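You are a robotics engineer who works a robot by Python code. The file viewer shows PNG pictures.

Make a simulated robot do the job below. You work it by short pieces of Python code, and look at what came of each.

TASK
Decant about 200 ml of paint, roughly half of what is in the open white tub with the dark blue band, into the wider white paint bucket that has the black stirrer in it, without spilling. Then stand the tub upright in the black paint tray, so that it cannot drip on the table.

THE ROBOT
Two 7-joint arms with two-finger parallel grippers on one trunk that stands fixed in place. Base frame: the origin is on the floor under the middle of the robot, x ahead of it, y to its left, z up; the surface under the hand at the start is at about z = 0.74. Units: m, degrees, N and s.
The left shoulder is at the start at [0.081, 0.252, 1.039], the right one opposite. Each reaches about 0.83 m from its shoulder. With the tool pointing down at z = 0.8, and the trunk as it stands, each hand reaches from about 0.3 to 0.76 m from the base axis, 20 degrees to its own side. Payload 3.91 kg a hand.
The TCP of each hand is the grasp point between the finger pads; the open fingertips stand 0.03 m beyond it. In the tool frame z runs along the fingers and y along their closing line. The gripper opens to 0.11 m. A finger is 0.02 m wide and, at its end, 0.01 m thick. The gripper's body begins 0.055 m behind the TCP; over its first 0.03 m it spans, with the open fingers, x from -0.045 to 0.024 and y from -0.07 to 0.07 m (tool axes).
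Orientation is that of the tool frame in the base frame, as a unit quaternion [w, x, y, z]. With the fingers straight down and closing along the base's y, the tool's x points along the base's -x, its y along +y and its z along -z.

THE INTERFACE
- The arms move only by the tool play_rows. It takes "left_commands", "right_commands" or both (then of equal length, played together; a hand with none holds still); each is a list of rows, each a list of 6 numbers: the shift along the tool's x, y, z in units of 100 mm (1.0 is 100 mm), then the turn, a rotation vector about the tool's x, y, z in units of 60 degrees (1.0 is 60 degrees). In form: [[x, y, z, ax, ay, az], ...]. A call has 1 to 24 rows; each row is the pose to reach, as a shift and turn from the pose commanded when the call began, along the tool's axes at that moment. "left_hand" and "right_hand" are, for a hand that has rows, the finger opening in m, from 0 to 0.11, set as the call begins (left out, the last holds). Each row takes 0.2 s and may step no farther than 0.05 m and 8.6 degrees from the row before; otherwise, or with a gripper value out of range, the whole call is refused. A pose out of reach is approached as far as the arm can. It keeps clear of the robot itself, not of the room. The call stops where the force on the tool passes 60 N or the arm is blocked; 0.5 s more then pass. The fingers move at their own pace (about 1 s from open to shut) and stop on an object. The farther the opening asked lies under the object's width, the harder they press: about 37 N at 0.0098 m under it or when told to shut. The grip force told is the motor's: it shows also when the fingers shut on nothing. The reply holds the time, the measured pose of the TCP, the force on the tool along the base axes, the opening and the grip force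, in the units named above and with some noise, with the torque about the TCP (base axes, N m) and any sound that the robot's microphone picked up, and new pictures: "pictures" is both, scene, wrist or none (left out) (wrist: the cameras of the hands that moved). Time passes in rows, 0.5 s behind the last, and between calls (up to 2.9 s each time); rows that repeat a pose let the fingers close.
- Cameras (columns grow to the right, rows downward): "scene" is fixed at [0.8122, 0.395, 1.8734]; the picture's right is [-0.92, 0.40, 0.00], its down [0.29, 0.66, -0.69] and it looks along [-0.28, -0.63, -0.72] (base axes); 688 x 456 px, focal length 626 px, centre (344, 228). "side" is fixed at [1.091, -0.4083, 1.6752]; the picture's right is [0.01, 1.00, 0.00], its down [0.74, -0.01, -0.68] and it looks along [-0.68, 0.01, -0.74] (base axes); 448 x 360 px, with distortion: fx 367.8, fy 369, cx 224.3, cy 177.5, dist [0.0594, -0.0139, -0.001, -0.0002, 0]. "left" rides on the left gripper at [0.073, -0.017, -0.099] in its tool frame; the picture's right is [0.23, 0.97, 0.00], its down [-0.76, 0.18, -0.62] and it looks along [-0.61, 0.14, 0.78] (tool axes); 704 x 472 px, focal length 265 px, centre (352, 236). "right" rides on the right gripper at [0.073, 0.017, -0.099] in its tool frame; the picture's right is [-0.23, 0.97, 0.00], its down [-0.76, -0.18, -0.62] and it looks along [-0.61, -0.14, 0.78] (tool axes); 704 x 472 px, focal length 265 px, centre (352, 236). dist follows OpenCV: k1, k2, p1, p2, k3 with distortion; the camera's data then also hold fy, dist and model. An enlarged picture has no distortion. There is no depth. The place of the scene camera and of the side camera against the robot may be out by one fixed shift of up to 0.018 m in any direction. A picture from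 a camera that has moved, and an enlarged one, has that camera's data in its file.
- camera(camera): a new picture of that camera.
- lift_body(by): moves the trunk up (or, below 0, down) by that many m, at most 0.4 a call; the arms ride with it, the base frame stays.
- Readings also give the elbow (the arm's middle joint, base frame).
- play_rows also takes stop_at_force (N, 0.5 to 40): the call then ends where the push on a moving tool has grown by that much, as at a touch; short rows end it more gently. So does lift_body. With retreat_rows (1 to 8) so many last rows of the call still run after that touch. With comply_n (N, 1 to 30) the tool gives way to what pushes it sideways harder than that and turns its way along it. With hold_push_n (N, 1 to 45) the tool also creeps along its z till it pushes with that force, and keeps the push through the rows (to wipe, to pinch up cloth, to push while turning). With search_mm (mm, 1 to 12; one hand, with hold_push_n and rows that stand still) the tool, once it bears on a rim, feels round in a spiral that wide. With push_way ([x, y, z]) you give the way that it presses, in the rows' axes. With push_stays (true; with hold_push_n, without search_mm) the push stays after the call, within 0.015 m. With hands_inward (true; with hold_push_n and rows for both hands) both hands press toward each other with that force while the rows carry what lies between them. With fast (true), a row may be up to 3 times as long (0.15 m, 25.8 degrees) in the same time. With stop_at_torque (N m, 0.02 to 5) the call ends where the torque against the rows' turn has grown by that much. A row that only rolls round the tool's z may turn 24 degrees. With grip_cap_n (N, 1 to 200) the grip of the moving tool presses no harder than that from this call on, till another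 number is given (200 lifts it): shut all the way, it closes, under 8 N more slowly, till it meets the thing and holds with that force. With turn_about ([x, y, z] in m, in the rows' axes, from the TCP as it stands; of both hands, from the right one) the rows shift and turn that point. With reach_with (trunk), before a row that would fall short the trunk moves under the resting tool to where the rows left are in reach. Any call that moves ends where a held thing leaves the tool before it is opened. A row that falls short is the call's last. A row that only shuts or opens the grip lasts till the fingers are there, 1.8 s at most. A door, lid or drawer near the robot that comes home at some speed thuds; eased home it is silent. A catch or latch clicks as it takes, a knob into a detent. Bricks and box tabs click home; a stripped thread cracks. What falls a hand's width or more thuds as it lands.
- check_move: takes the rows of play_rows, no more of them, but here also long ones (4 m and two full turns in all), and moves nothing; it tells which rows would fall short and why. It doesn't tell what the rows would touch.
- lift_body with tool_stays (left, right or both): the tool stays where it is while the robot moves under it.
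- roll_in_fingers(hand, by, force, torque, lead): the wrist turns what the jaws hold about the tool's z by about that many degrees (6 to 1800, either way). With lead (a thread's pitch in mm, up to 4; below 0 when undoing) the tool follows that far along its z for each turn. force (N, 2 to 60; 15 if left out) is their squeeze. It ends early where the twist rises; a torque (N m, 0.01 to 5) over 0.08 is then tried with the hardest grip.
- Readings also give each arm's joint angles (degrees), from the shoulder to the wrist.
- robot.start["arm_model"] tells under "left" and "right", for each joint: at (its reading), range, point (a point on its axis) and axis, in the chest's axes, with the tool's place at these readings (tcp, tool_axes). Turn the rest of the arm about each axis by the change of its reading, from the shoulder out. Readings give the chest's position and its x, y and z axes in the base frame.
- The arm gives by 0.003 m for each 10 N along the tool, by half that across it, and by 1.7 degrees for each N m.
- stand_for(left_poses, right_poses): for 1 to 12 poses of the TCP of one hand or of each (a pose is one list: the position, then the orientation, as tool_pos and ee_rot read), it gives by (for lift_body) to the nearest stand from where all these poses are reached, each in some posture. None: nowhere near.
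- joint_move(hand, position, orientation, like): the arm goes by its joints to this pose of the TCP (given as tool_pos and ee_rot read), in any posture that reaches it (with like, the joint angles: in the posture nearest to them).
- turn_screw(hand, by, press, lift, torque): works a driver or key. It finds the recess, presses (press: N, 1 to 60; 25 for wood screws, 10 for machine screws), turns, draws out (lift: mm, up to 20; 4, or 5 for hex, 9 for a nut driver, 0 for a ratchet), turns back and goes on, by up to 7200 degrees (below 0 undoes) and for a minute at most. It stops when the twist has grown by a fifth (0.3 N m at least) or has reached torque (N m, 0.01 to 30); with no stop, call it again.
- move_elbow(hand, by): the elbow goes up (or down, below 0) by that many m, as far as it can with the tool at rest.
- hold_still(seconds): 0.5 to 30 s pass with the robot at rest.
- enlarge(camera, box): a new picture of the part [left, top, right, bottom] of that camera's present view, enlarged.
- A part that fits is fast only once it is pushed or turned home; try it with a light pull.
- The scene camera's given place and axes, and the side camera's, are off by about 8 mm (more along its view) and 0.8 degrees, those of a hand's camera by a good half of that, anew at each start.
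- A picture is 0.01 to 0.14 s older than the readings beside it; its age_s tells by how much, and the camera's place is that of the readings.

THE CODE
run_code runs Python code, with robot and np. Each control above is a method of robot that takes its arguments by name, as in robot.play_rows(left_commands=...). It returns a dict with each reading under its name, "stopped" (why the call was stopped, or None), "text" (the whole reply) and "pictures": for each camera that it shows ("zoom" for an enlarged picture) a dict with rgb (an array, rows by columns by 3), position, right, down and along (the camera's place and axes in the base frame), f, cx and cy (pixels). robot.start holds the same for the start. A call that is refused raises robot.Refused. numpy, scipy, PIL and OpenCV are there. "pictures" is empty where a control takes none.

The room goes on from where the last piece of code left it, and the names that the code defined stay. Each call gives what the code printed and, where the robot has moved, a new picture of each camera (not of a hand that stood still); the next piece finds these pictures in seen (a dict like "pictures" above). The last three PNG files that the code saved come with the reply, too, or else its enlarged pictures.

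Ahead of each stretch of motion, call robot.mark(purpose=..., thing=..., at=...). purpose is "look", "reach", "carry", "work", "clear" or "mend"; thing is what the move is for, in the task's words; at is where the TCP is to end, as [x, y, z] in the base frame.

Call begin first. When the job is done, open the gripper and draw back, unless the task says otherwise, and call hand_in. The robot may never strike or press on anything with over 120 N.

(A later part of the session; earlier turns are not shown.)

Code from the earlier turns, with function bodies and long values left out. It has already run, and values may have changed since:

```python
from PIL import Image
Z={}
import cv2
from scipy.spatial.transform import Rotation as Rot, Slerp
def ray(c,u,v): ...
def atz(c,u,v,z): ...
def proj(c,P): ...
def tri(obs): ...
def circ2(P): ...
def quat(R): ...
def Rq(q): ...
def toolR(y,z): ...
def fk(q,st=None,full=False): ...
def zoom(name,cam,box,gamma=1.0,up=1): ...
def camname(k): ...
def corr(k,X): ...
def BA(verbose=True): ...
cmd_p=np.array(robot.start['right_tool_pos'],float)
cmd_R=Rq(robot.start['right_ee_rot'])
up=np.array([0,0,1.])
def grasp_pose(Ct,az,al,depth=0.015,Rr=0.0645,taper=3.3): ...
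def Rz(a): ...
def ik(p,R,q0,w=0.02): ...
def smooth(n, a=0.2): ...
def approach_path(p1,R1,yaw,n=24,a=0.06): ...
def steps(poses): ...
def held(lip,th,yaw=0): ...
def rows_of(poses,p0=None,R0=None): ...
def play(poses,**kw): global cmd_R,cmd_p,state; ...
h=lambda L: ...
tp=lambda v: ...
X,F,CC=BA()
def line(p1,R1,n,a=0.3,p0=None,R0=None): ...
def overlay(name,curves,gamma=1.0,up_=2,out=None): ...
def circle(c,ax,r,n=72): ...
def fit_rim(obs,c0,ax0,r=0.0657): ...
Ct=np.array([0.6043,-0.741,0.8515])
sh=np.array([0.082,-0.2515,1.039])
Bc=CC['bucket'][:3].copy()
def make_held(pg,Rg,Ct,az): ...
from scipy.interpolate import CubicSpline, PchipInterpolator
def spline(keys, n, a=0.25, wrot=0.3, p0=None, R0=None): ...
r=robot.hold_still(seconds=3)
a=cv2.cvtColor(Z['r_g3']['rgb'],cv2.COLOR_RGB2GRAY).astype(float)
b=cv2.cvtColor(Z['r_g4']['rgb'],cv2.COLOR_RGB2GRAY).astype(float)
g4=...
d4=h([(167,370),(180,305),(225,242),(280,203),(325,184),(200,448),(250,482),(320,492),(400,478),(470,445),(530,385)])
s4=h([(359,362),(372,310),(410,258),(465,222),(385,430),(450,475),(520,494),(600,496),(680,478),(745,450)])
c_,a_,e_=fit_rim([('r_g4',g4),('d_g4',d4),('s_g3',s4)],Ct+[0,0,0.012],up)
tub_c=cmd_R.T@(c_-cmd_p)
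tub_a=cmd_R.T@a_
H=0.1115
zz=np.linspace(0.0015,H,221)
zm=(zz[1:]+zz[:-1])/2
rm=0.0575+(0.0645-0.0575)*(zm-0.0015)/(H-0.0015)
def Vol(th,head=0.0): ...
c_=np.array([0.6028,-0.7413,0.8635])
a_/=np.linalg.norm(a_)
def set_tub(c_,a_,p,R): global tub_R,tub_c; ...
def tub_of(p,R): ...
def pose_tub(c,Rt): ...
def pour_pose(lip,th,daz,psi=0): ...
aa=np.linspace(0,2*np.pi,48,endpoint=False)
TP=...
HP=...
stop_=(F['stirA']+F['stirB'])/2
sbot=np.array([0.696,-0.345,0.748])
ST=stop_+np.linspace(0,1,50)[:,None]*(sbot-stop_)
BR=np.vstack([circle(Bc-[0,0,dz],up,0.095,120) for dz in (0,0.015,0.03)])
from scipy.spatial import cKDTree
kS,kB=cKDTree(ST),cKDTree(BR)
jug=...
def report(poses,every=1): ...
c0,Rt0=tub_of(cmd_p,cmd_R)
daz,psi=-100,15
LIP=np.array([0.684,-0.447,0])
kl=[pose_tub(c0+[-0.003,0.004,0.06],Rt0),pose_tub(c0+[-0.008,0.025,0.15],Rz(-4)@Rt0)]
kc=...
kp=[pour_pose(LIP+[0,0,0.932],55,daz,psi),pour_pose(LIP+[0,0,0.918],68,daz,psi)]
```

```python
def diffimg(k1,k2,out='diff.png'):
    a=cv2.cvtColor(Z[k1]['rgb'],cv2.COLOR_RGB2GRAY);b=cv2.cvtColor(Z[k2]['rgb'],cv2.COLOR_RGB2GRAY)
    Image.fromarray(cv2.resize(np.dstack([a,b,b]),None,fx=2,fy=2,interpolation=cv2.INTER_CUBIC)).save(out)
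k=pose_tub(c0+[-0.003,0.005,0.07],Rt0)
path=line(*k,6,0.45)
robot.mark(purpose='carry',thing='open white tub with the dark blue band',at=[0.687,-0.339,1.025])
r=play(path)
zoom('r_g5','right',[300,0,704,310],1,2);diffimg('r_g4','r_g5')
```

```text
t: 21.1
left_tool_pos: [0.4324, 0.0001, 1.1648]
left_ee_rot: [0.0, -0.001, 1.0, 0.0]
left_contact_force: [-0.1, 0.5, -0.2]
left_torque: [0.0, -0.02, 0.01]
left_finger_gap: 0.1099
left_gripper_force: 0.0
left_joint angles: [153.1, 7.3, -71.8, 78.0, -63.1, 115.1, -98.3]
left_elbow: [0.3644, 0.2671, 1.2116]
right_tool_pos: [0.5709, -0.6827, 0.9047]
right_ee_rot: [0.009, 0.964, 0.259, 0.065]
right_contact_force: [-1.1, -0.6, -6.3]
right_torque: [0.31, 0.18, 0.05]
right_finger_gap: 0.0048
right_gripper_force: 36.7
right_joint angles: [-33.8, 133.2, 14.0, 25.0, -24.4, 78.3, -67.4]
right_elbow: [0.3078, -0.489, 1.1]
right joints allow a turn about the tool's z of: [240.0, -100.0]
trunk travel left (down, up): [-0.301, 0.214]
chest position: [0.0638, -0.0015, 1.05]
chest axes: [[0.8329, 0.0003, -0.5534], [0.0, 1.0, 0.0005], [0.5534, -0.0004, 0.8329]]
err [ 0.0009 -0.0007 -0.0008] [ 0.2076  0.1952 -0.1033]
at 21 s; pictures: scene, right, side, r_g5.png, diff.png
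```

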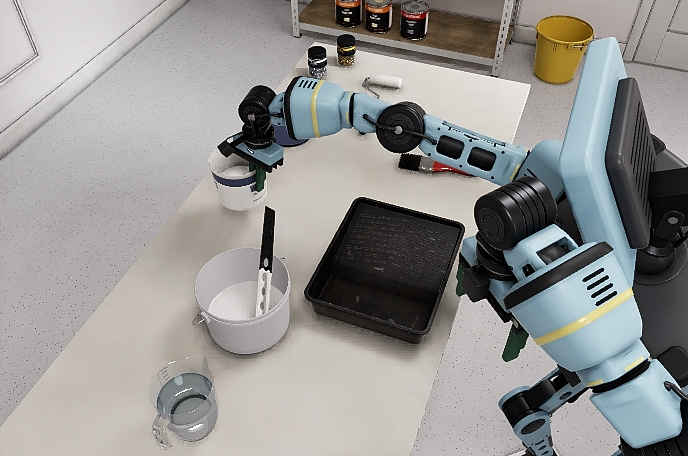

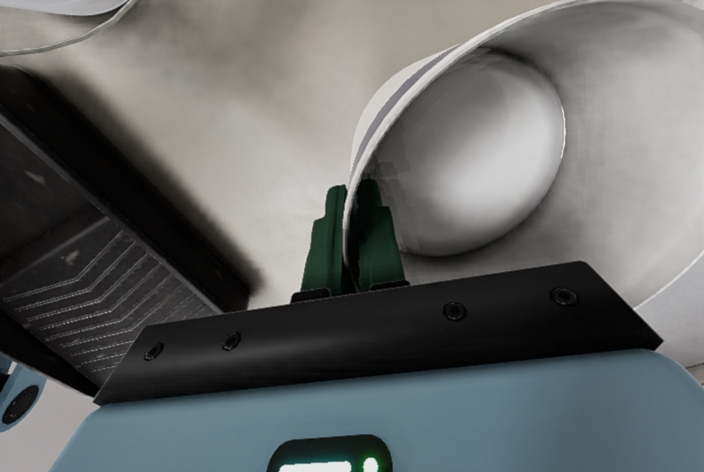

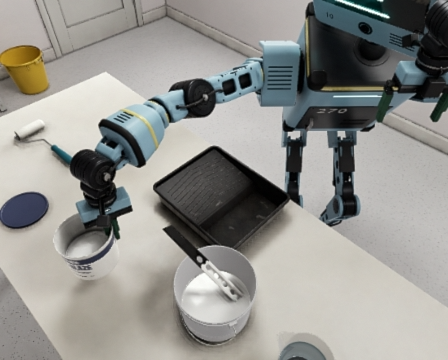

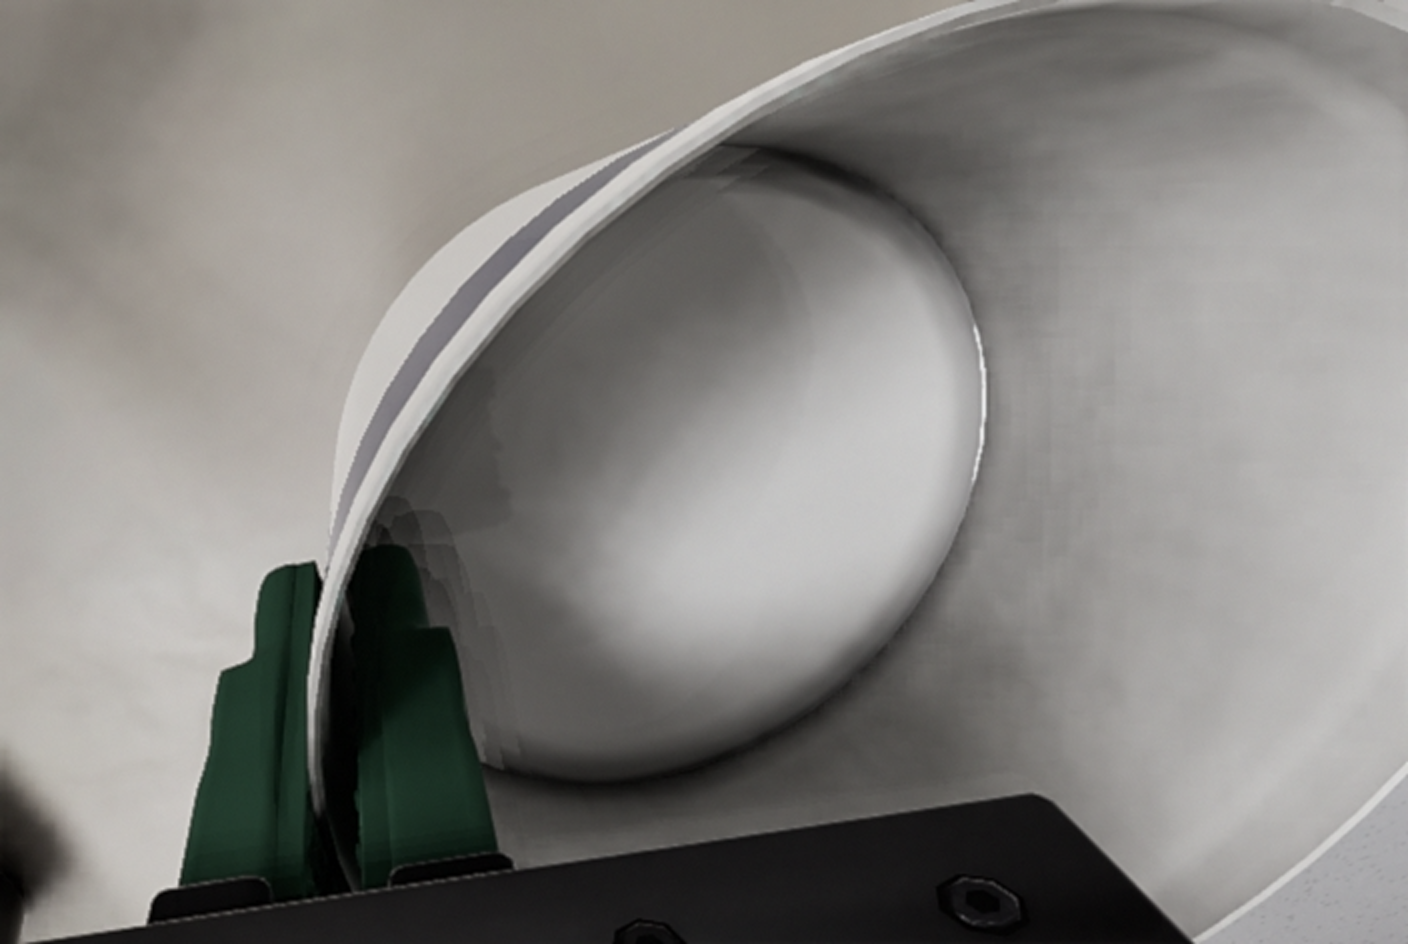

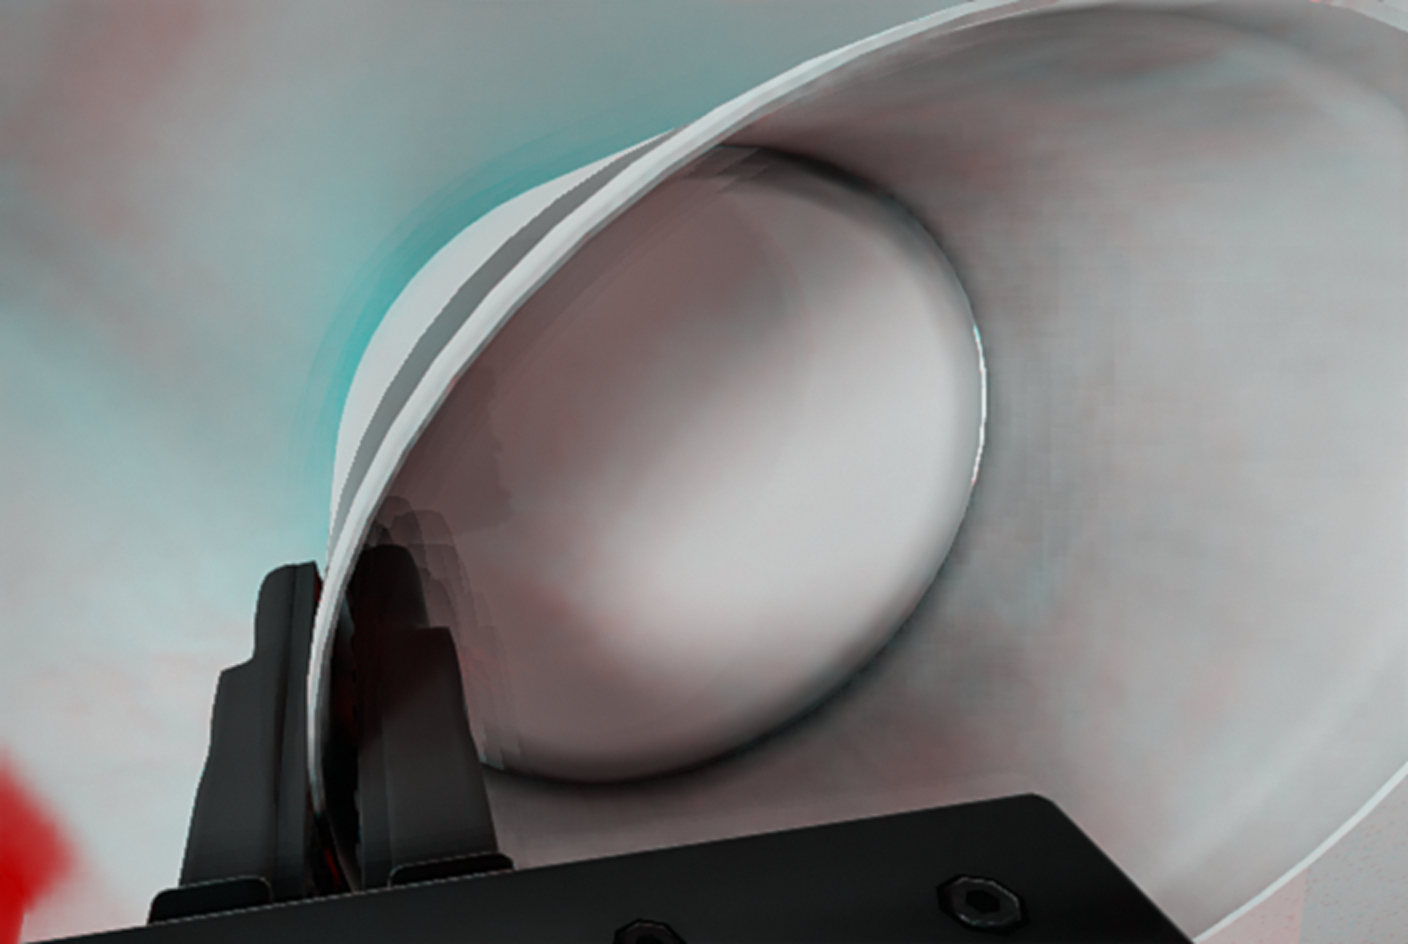

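```python
keys=[pose_tub(c0+[-0.006,0.025,0.15],Rz(-4)@Rt0),pose_tub([0.61,-0.66,1.072],Rz(108)),pour_pose([0.632,-0.618,1.084],6,daz,psi+6),pour_pose([0.664,-0.525,1.04],20,daz,psi),pour_pose(LIP+[0,-0.006,0.972],39,daz,psi)]
path=spline(keys,24,0.22)
report(path);print(steps(path))
chk=robot.check_move(right_commands=rows_of(path))['text'];print(chk)
if chk.startswith('every'):
    r=play(path)
    zoom('r_p0','right',[300,0,704,310],1,2)
    zoom('s_p0','scene',[140,150,330,370],1,2)
    zoom('d_p0','side',[140,180,320,360],1,2)
```

```text
0 tcp [ 0.57   -0.6817  0.9086] th 0.3 lip [ 0.5473 -0.6965  0.9362] low 0.825 stir 0.068 rim 0.162 wr 0.636 wy -0.684
1 tcp [ 0.57   -0.6808  0.9176] th 0.3 lip [ 0.5473 -0.6953  0.9452] low 0.834 stir 0.070 rim 0.162 wr 0.636 wy -0.683
2 tcp [ 0.5701 -0.6783  0.9321] th 0.3 lip [ 0.5474 -0.6924  0.9597] low 0.848 stir 0.074 rim 0.161 wr 0.636 wy -0.680
3 tcp [ 0.5702 -0.6734  0.9513] th 0.3 lip [ 0.5474 -0.687   0.9789] low 0.867 stir 0.083 rim 0.158 wr 0.635 wy -0.675
4 tcp [ 0.5706 -0.6653  0.9737] th 0.3 lip [ 0.5473 -0.6786  1.0014] low 0.890 stir 0.088 rim 0.153 wr 0.634 wy -0.666
5 tcp [ 0.5719 -0.6536  0.997 ] th 0.3 lip [ 0.5496 -0.6647  1.0246] low 0.913 stir 0.081 rim 0.148 wr 0.632 wy -0.654
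6 tcp [ 0.5777 -0.6358  1.0191] th 0.2 lip [ 0.5684 -0.6361  1.0467] low 0.935 stir 0.075 rim 0.140 wr 0.630 wy -0.635
7 tcp [ 0.5859 -0.6143  1.037 ] th 0.1 lip [ 0.5949 -0.6082  1.0647] low 0.953 stir 0.062 rim 0.132 wr 0.628 wy -0.613
8 tcp [ 0.5939 -0.5922  1.0478] th 0.2 lip [ 0.6085 -0.7172  1.0752] low 0.964 stir 0.047 rim 0.123 wr 0.626 wy -0.591
9 tcp [ 0.6028 -0.5675  1.0562] th 1.0 lip [ 0.6112 -0.693   1.0817] low 0.970 stir 0.034 rim 0.114 wr 0.623 wy -0.568
10 tcp [ 0.6126 -0.5409  1.0631] th 2.4 lip [ 0.6176 -0.6671  1.0855] low 0.974 stir 0.030 rim 0.110 wr 0.622 wy -0.545
11 tcp [ 0.6227 -0.5142  1.0678] th 4.2 lip [ 0.625  -0.6413  1.0864] low 0.976 stir 0.031 rim 0.110 wr 0.621 wy -0.524
12 tcp [ 0.6322 -0.4894  1.0694] th 6.1 lip [ 0.6322 -0.6173  1.0839] low 0.974 stir 0.028 rim 0.109 wr 0.620 wy -0.504
13 tcp [ 0.6418 -0.4661  1.0684] th 8.4 lip [ 0.6399 -0.5948  1.0775] low 0.968 stir 0.025 rim 0.102 wr 0.620 wy -0.488
14 tcp [ 0.6516 -0.4433  1.0658] th 11.5 lip [ 0.648  -0.5725  1.068 ] low 0.960 stir 0.032 rim 0.090 wr 0.621 wy -0.474
15 tcp [ 0.6607 -0.4217  1.0623] th 15.1 lip [ 0.6556 -0.551   1.0564] low 0.950 stir 0.040 rim 0.077 wr 0.621 wy -0.463
16 tcp [ 0.6684 -0.4021  1.0582] th 18.8 lip [ 0.6622 -0.5308  1.0438] low 0.940 stir 0.049 rim 0.073 wr 0.621 wy -0.455
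17 tcp [ 0.6743 -0.3848  1.0538] th 22.7 lip [ 0.6679 -0.5123  1.0308] low 0.930 stir 0.056 rim 0.075 wr 0.620 wy -0.449
18 tcp [ 0.6795 -0.3688  1.0479] th 27.1 lip [ 0.6732 -0.4942  1.0153] low 0.919 stir 0.062 rim 0.069 wr 0.618 wy -0.446
19 tcp [ 0.6833 -0.3562  1.0419] th 31.1 lip [ 0.6774 -0.479   1.0005] low 0.909 stir 0.068 rim 0.058 wr 0.616 wy -0.445
20 tcp [ 0.6858 -0.3473  1.0367] th 34.5 lip [ 0.6804 -0.4675  0.9883] low 0.900 stir 0.071 rim 0.048 wr 0.614 wy -0.446
21 tcp [ 0.6872 -0.3413  1.0328] th 37.0 lip [ 0.6825 -0.4594  0.9793] low 0.894 stir 0.074 rim 0.039 wr 0.612 wy -0.446
22 tcp [ 0.6879 -0.338   1.0304] th 38.5 lip [ 0.6836 -0.4546  0.9738] low 0.891 stir 0.075 rim 0.034 wr 0.611 wy -0.447
23 tcp [ 0.6882 -0.3369  1.0296] th 39.0 lip [ 0.684 -0.453  0.972] low 0.890 stir 0.076 rim 0.033 wr 0.611 wy -0.447
(np.float64(0.029204053081906017), np.float64(4.360720565181076))
every row is in reach
t: 27.0
left_tool_pos: [0.4325, 0.0005, 1.1648]
left_ee_rot: [0.0, -0.001, 1.0, 0.0]
left_contact_force: [-0.4, 0.3, -1.0]
left_torque: [0.01, -0.01, -0.05]
left_finger_gap: 0.1099
left_gripper_force: 0.1
left_joint angles: [153.2, 7.2, -71.7, 77.8, -63.1, 115.2, -98.3]
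left_elbow: [0.3644, 0.2671, 1.2116]
right_tool_pos: [0.6898, -0.3383, 1.0286]
right_ee_rot: [-0.305, 0.942, 0.029, 0.136]
right_contact_force: [0.6, 0.4, -7.0]
right_torque: [0.16, 0.07, 0.0]
right_finger_gap: 0.0047
right_gripper_force: 37.2
right_joint angles: [-29.1, 142.4, 54.3, 46.4, -26.4, 76.6, -4.6]
right_elbow: [0.3356, -0.4374, 1.1489]
right joints allow a turn about the tool's z of: [180.0, -170.0]
trunk travel left (down, up): [-0.301, 0.214]
chest position: [0.0646, -0.0018, 1.0507]
chest axes: [[0.8324, 0.0001, -0.5541], [0.0, 1.0, 0.0002], [0.5541, -0.0001, 0.8324]]
err [ 0.0016 -0.0014 -0.001 ] [ 0.2525 -0.1842 -0.2412]
at 29 s; pictures: scene, right, side, r_p0.png, s_p0.png, d_p0.png
```

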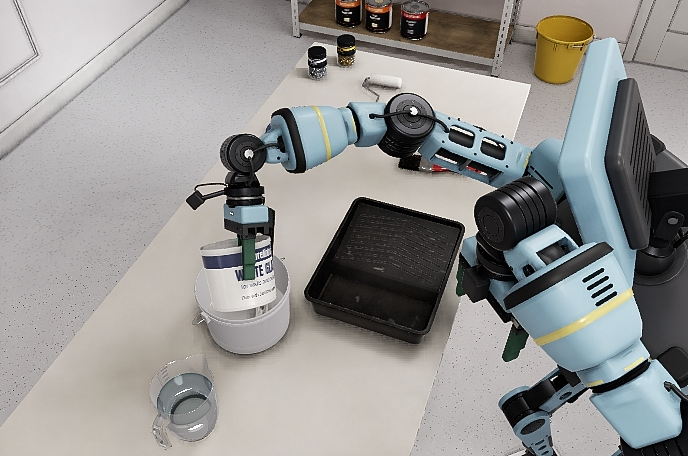

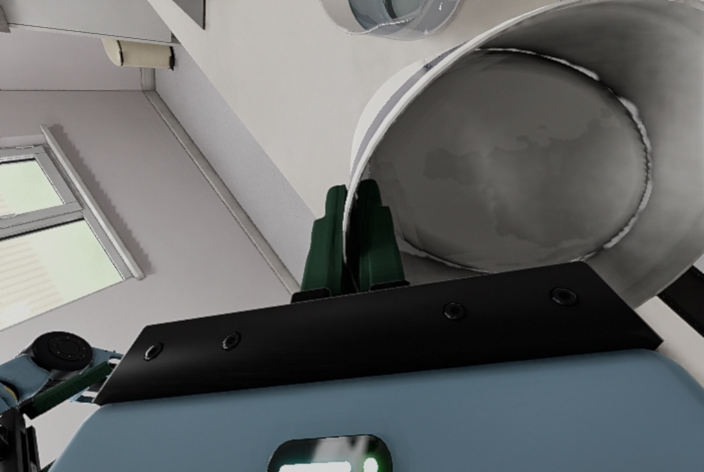

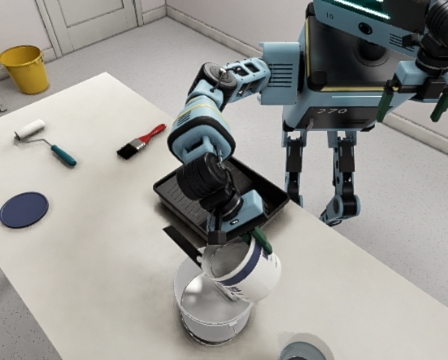

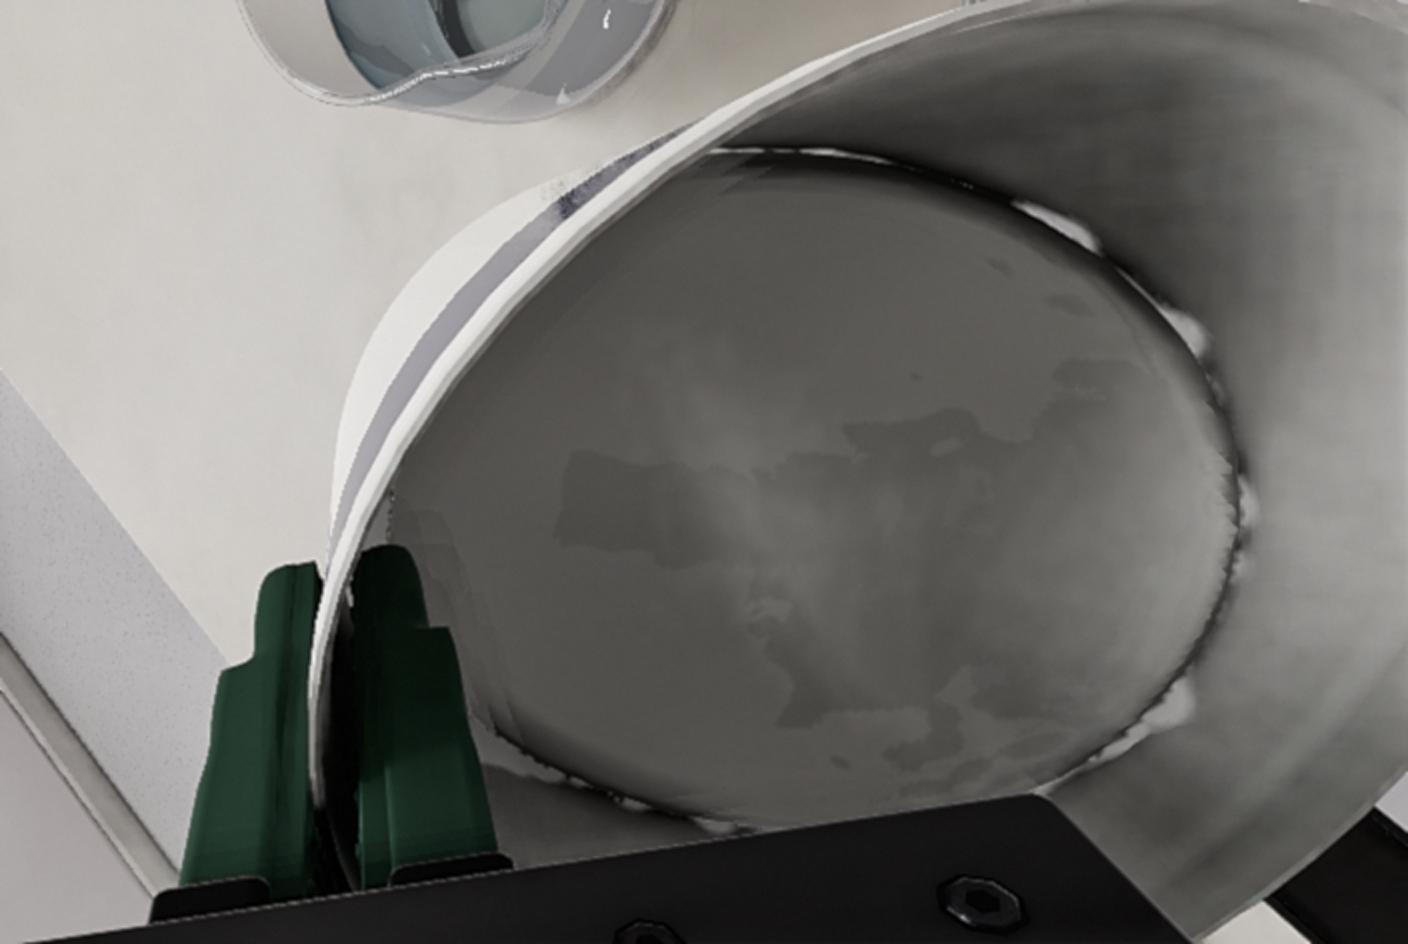

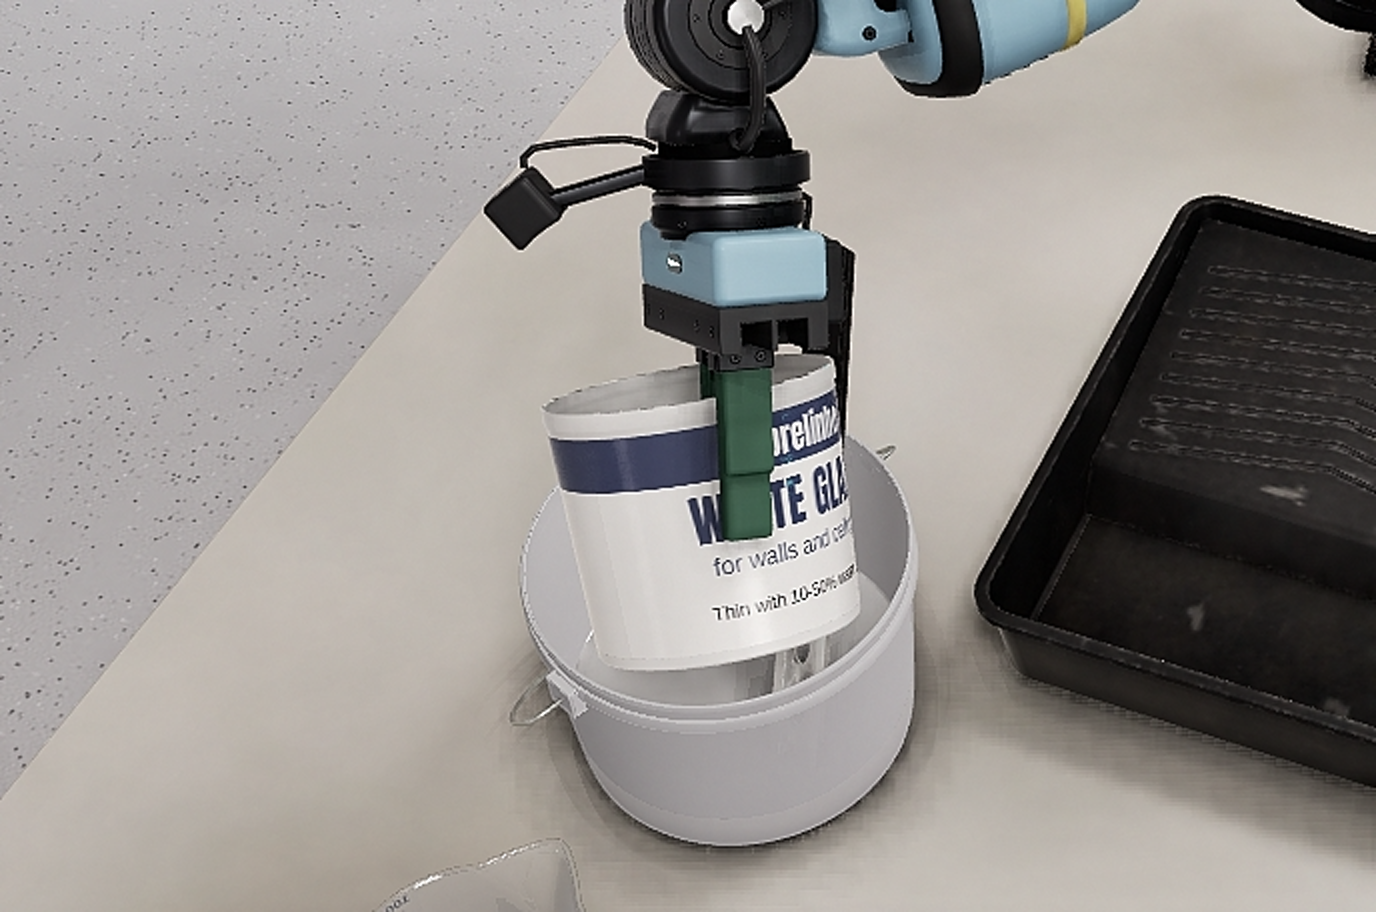

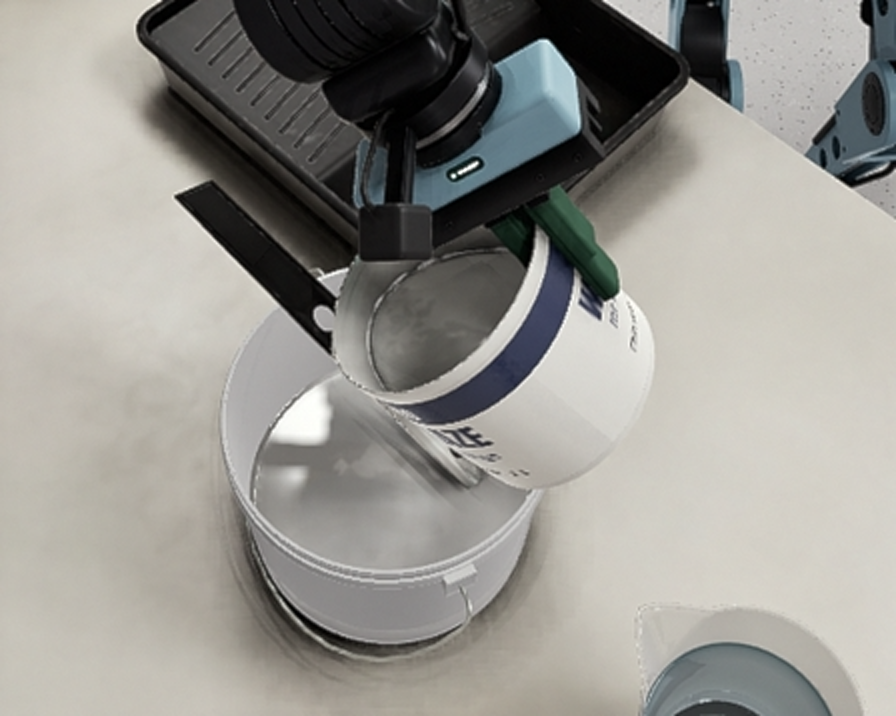

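```python
def level_for(Rt,V):
    a=Rt[:,2];th=np.degrees(np.arccos(a[2]))
    from scipy.optimize import brentq
    return brentq(lambda hd:Vol(max(th,0.01),hd)-V,-0.12,0.02),th
def paint_edge(c,Rt,head):
    a=Rt[:,2];zl=c[2]-0.0645*np.sqrt(1-a[2]**2)+head;out=[]
    for t in np.linspace(0,2*np.pi,120,endpoint=False):
        e=Rt@np.array([np.cos(t),np.sin(t),0]);top=c+0.0645*e;bot=c+0.0575*e-(H-0.0015)*a
        s=(zl-bot[2])/(top[2]-bot[2])
        if 0<=s<=1: out.append(bot+s*(top-bot))
    return np.array(out)
c,Rt=tub_of(cmd_p+[0.0016,-0.0014,-0.001],cmd_R);hd,th=level_for(Rt,402);print(hd,th)
cur=[(circle(c,Rt[:,2],0.0657,144),(255,0,0)),(paint_edge(c,Rt,hd),(0,220,0)),(circle(Bc,up,0.0966,144),(0,0,255)),(np.array([[0.684,-0.447,z] for z in np.linspace(0.76,0.94,30)]),(255,0,255))]
overlay('r_p0',cur[:2]);overlay('d_p0',cur);overlay('s_p0',cur)
```

```text
-0.017189056260398926 39.0
at 29 s; pictures: r_p0_o.png, d_p0_o.png, s_p0_o.png
```

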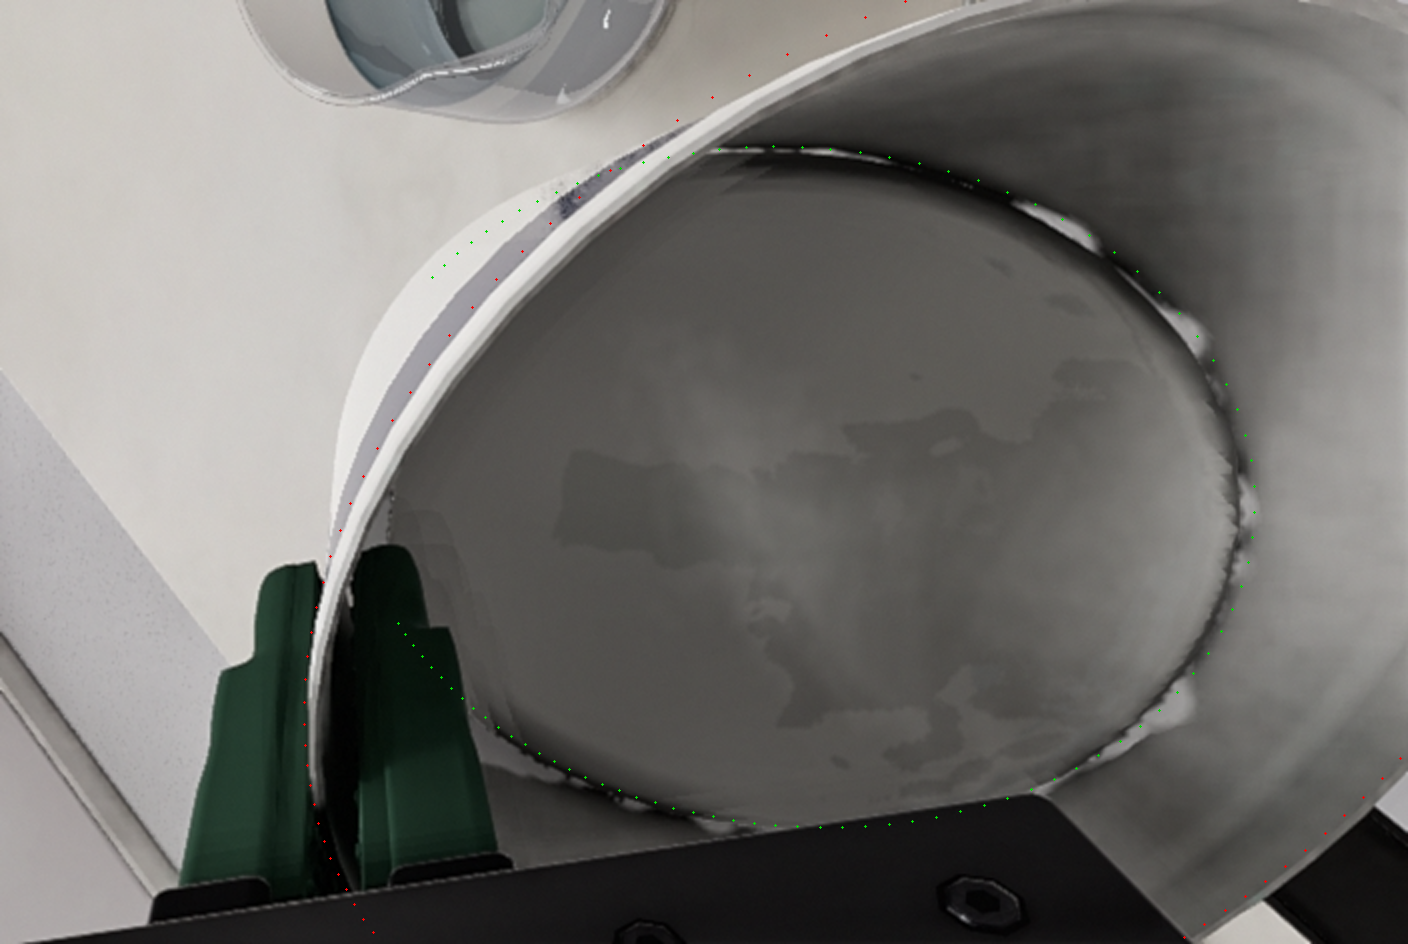

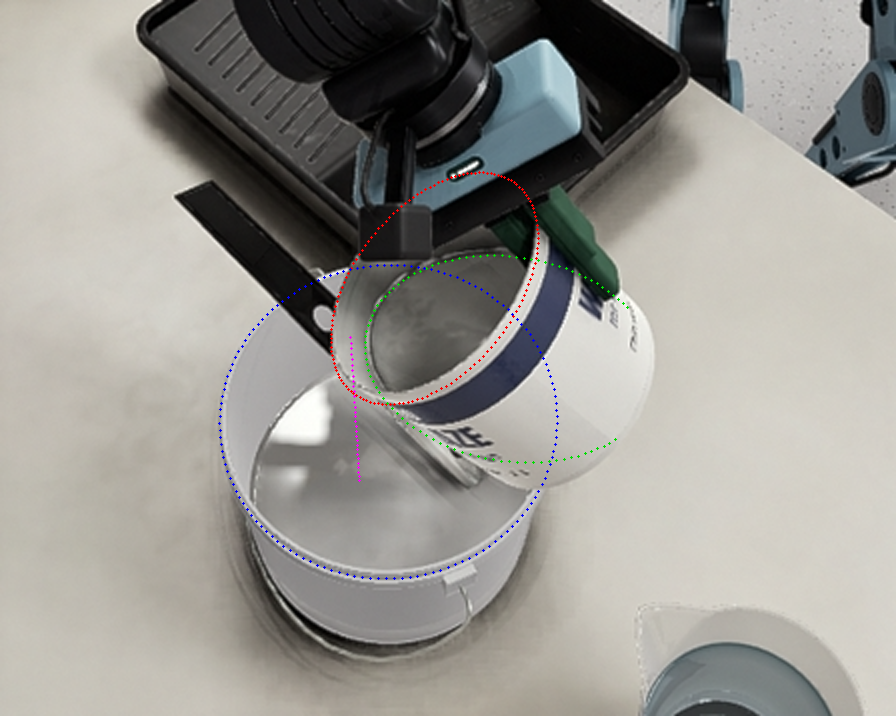

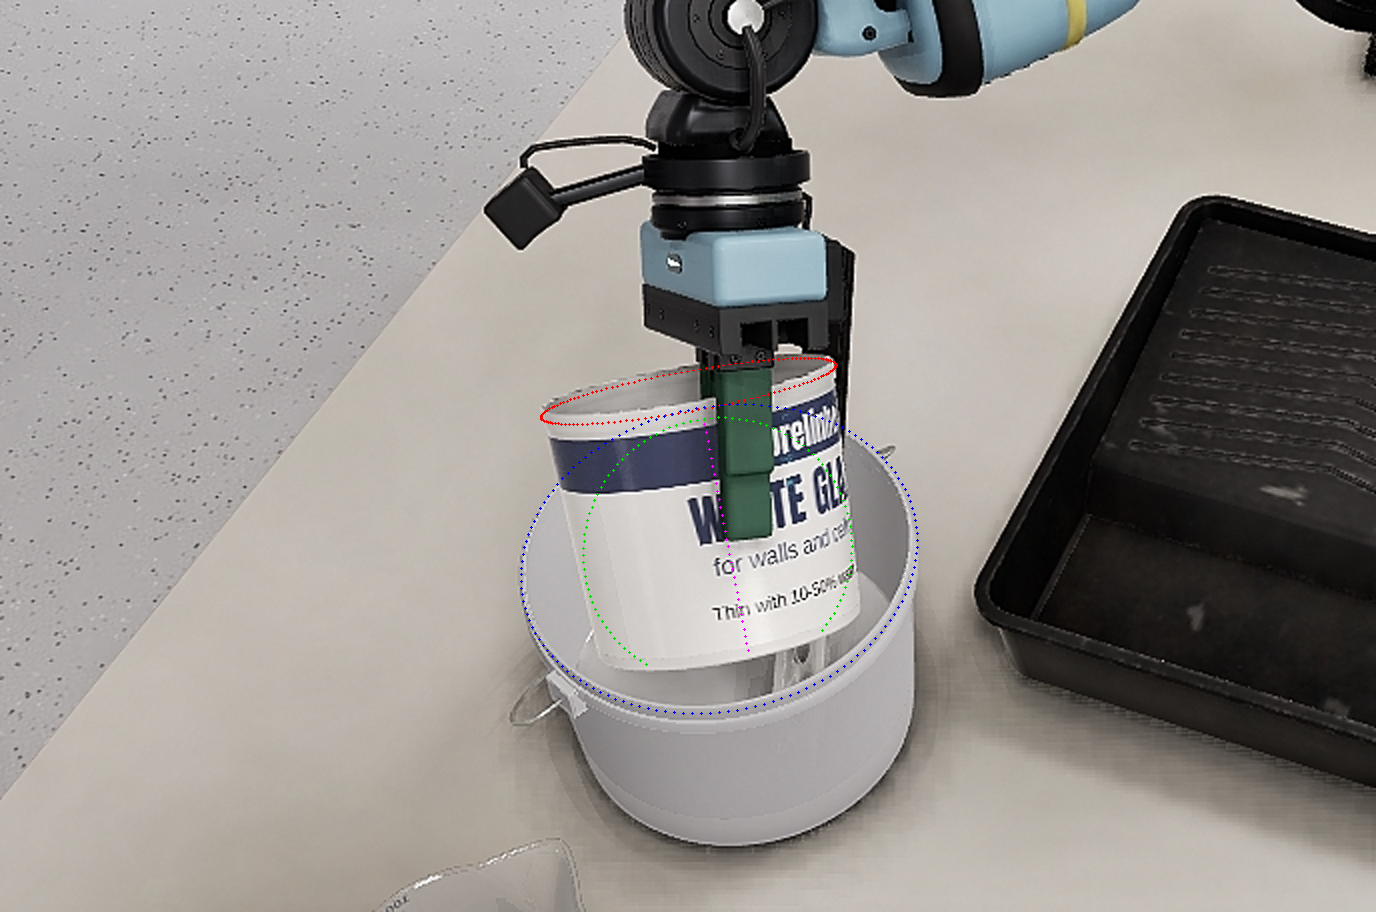

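```python
lipz=PchipInterpolator([20,30,39,46,55,68,75],[1.02,0.995,0.972,0.954,0.940,0.926,0.92])
lipy=PchipInterpolator([20,39,48,75],[-0.006,-0.006,0,0])
def pp(th): return pour_pose(LIP+[0,float(lipy(th)),float(lipz(th))],th,daz,psi)
ths=[39.7,41.3,43.4,45.6,47.7,49.6,51.2,52.6,53.8,54.9,55.9,56.9,57.9,58.8,59.7,60.5,61.2,61.8,62.25,62.5]
path=[pp(t) for t in ths]
report(path,3)
chk=robot.check_move(right_commands=rows_of(path))['text'];print(chk)
if chk.startswith('every'):
    robot.mark(purpose='work',thing='pour paint from the tub into the white paint bucket',at=[float(v) for v in path[-1][0]])
    r=play(path+[path[-1]]*4)
    zoom('d_p1','side',[140,180,320,360],1,2)
    zoom('r_p1','right',[300,0,704,310],1,2)
    zoom('s_p1','scene',[140,150,330,370],1,2)
```

```text
0 tcp [ 0.688  -0.3375  1.0291] th 39.7 lip [ 0.684  -0.4529  0.9702] low 0.889 stir 0.076 rim 0.032 wr 0.611 wy -0.449
3 tcp [ 0.6869 -0.3392  1.0252] th 45.6 lip [ 0.684  -0.4481  0.9548] low 0.882 stir 0.078 rim 0.021 wr 0.609 wy -0.465
6 tcp [ 0.6856 -0.3454  1.0258] th 51.2 lip [ 0.684  -0.447   0.9452] low 0.881 stir 0.078 rim 0.018 wr 0.610 wy -0.484
9 tcp [ 0.6847 -0.3507  1.027 ] th 54.9 lip [ 0.684  -0.447   0.9401] low 0.881 stir 0.075 rim 0.017 wr 0.612 wy -0.497
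12 tcp [ 0.6838 -0.3554  1.0282] th 57.9 lip [ 0.684  -0.447   0.9364] low 0.883 stir 0.072 rim 0.017 wr 0.613 wy -0.507
15 tcp [ 0.6831 -0.3595  1.0293] th 60.5 lip [ 0.684  -0.447   0.9335] low 0.884 stir 0.070 rim 0.017 wr 0.615 wy -0.515
18 tcp [ 0.6826 -0.3625  1.03  ] th 62.2 lip [ 0.684  -0.447   0.9317] low 0.886 stir 0.068 rim 0.017 wr 0.616 wy -0.521
19 tcp [ 0.6825 -0.3629  1.0301] th 62.5 lip [ 0.684  -0.447   0.9314] low 0.886 stir 0.068 rim 0.017 wr 0.616 wy -0.522
every row is in reach
t: 34.4
left_tool_pos: [0.4324, 0.0005, 1.1648]
left_ee_rot: [0.0, -0.001, 1.0, 0.0]
left_contact_force: [0.4, 0.0, -0.2]
left_mean force: [0.08, -0.15, -0.17]
left_torque: [0.0, 0.01, -0.02]
left_finger_gap: 0.1099
left_gripper_force: 0.0
left_joint angles: [153.2, 7.2, -71.7, 77.8, -63.1, 115.2, -98.3]
left_elbow: [0.3644, 0.2671, 1.2116]
right_tool_pos: [0.6843, -0.3637, 1.0281]
right_ee_rot: [-0.484, 0.858, 0.012, 0.171]
right_contact_force: [0.1, 0.3, -4.8]
right_mean force: [0.01, -0.11, -4.88]
right_torque: [0.06, 0.05, -0.01]
right_finger_gap: 0.0047
right_gripper_force: 36.9
right_joint angles: [-37.9, 135.0, 63.8, 43.2, -11.0, 78.1, -12.9]
right_elbow: [0.3235, -0.4704, 1.1063]
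right joints allow a turn about the tool's z of: [200.0, -170.0]
trunk travel left (down, up): [-0.301, 0.214]
chest position: [0.0645, -0.0018, 1.0507]
chest axes: [[0.8325, 0.0001, -0.554], [0.0, 1.0, 0.0002], [0.554, -0.0002, 0.8325]]
err [ 0.0018 -0.0008 -0.002 ] [-0.0738  0.0714 -0.2471]
at 36 s; pictures: scene, right, side, d_p1.png, r_p1.png, s_p1.png
```

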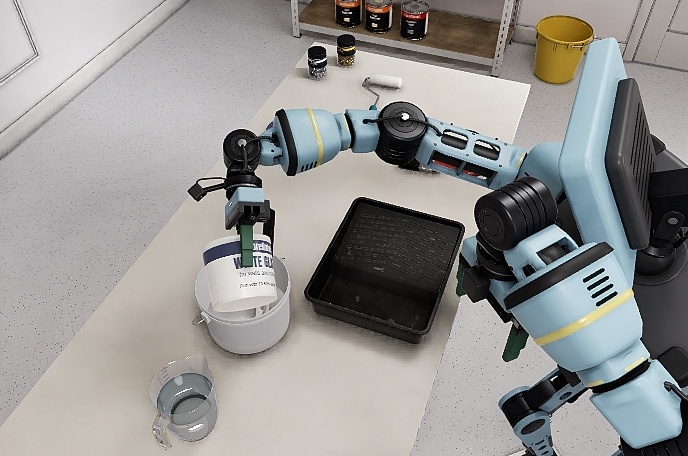

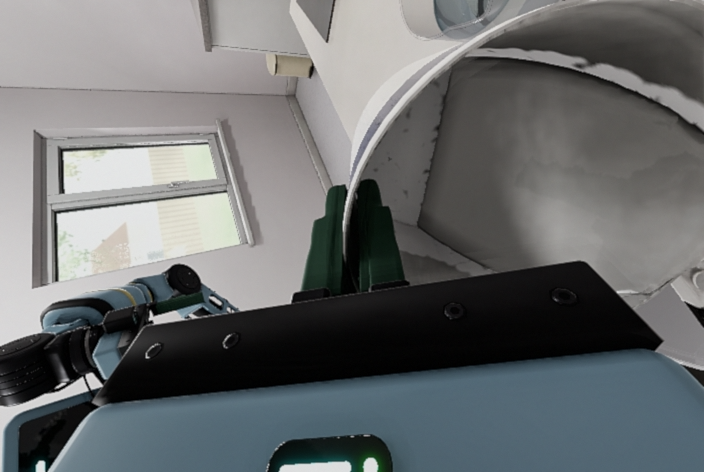

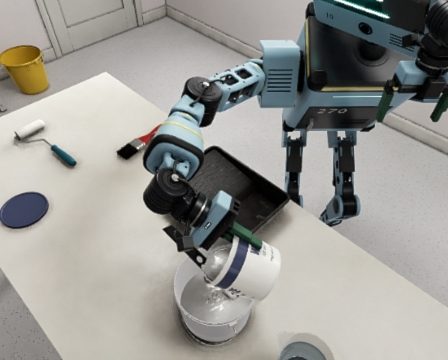

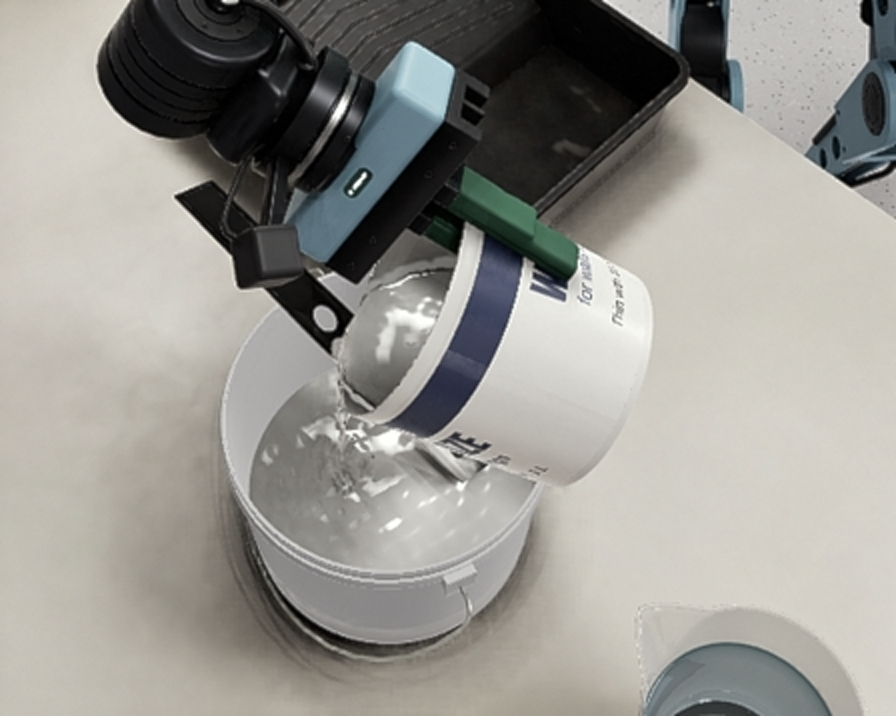

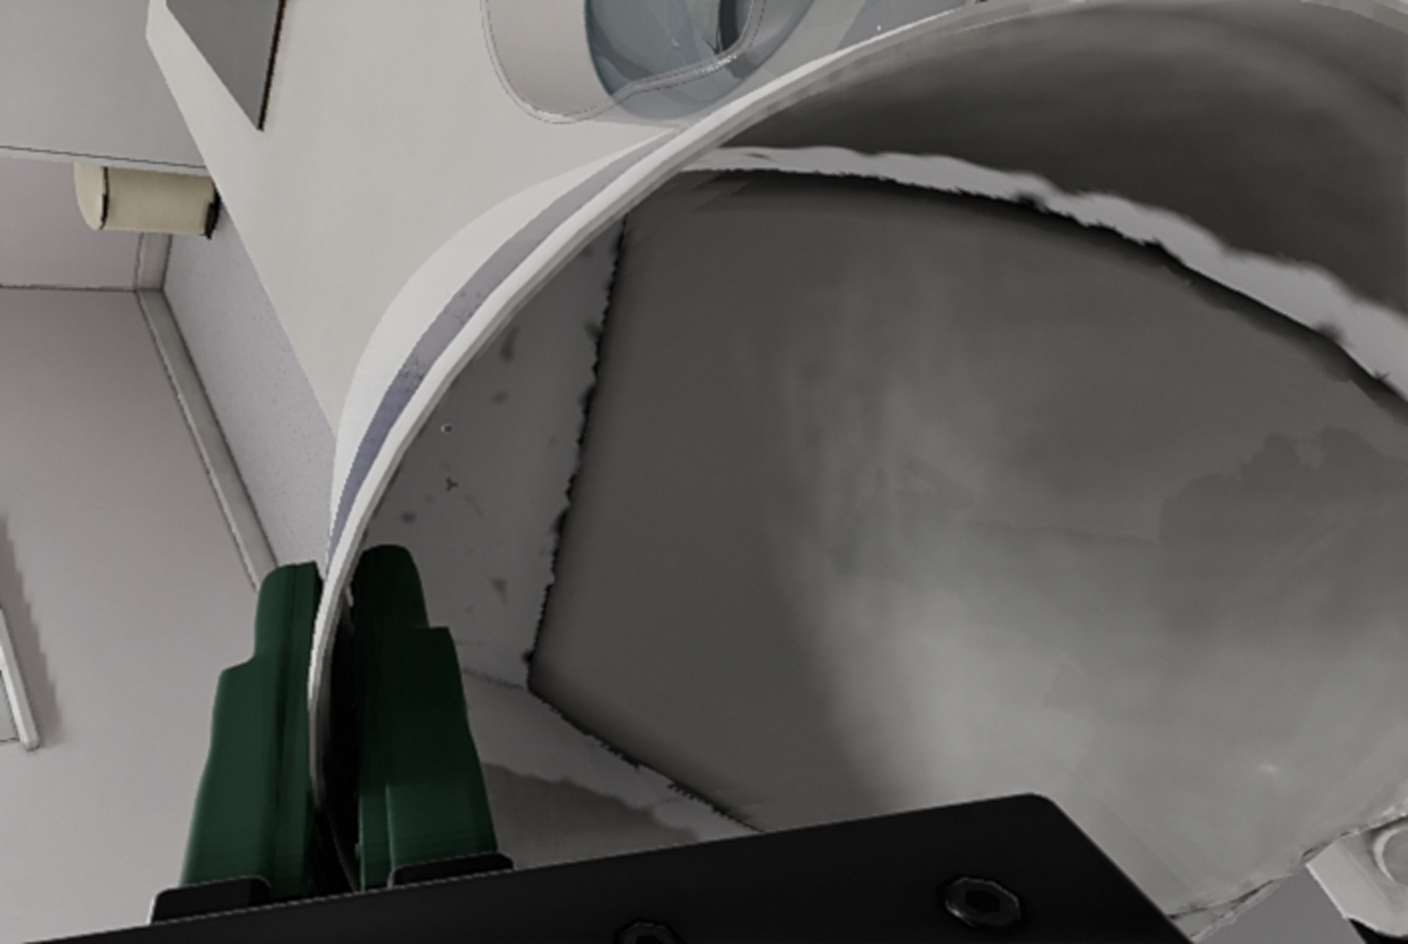

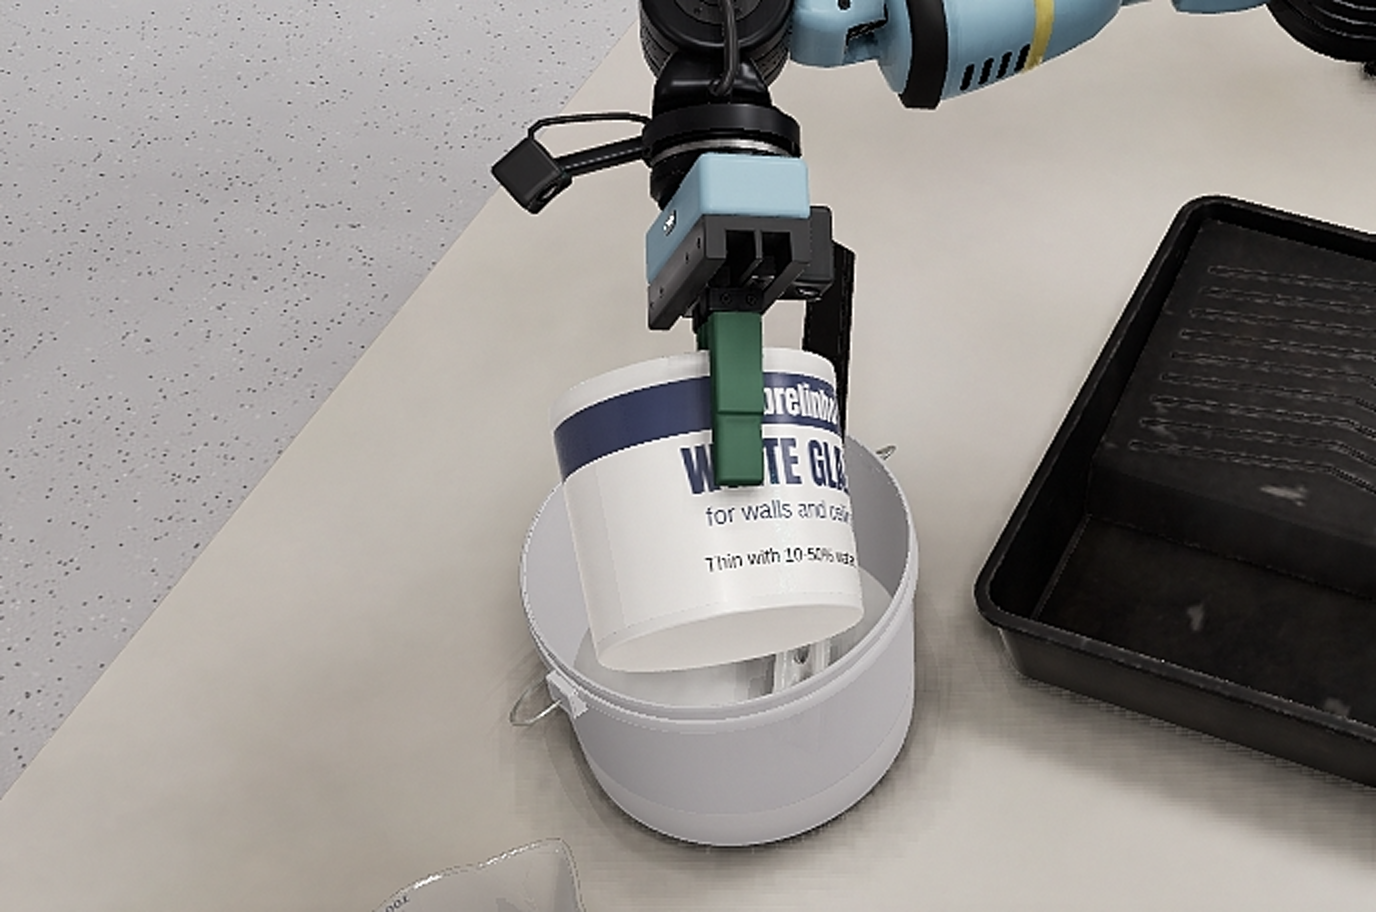

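```python
W=[]
def weigh(s):
    r=robot.hold_still(seconds=s); W.append((r['t']-s/2,-r['right_mean force'][2]))
    print('t',r['t'],'mean force',r['right_mean force'],'poured ml ~',round((5.92+r['right_mean force'][2])/0.0135),r['right_finger_gap']);return r
weigh(1.0);weigh(1.0)
zoom('d_p2','side',[165,225,285,335],1,2)
zoom('r_p2','right',[300,0,704,310],1,2)
```

```text
t 40.1 mean force [-0.12, 0.03, -4.01] poured ml ~ 141 0.0045
t 41.2 mean force [0.2, 0.28, -4.0] poured ml ~ 142 0.0045
at 42 s; pictures: scene, side, d_p2.png, r_p2.png
```

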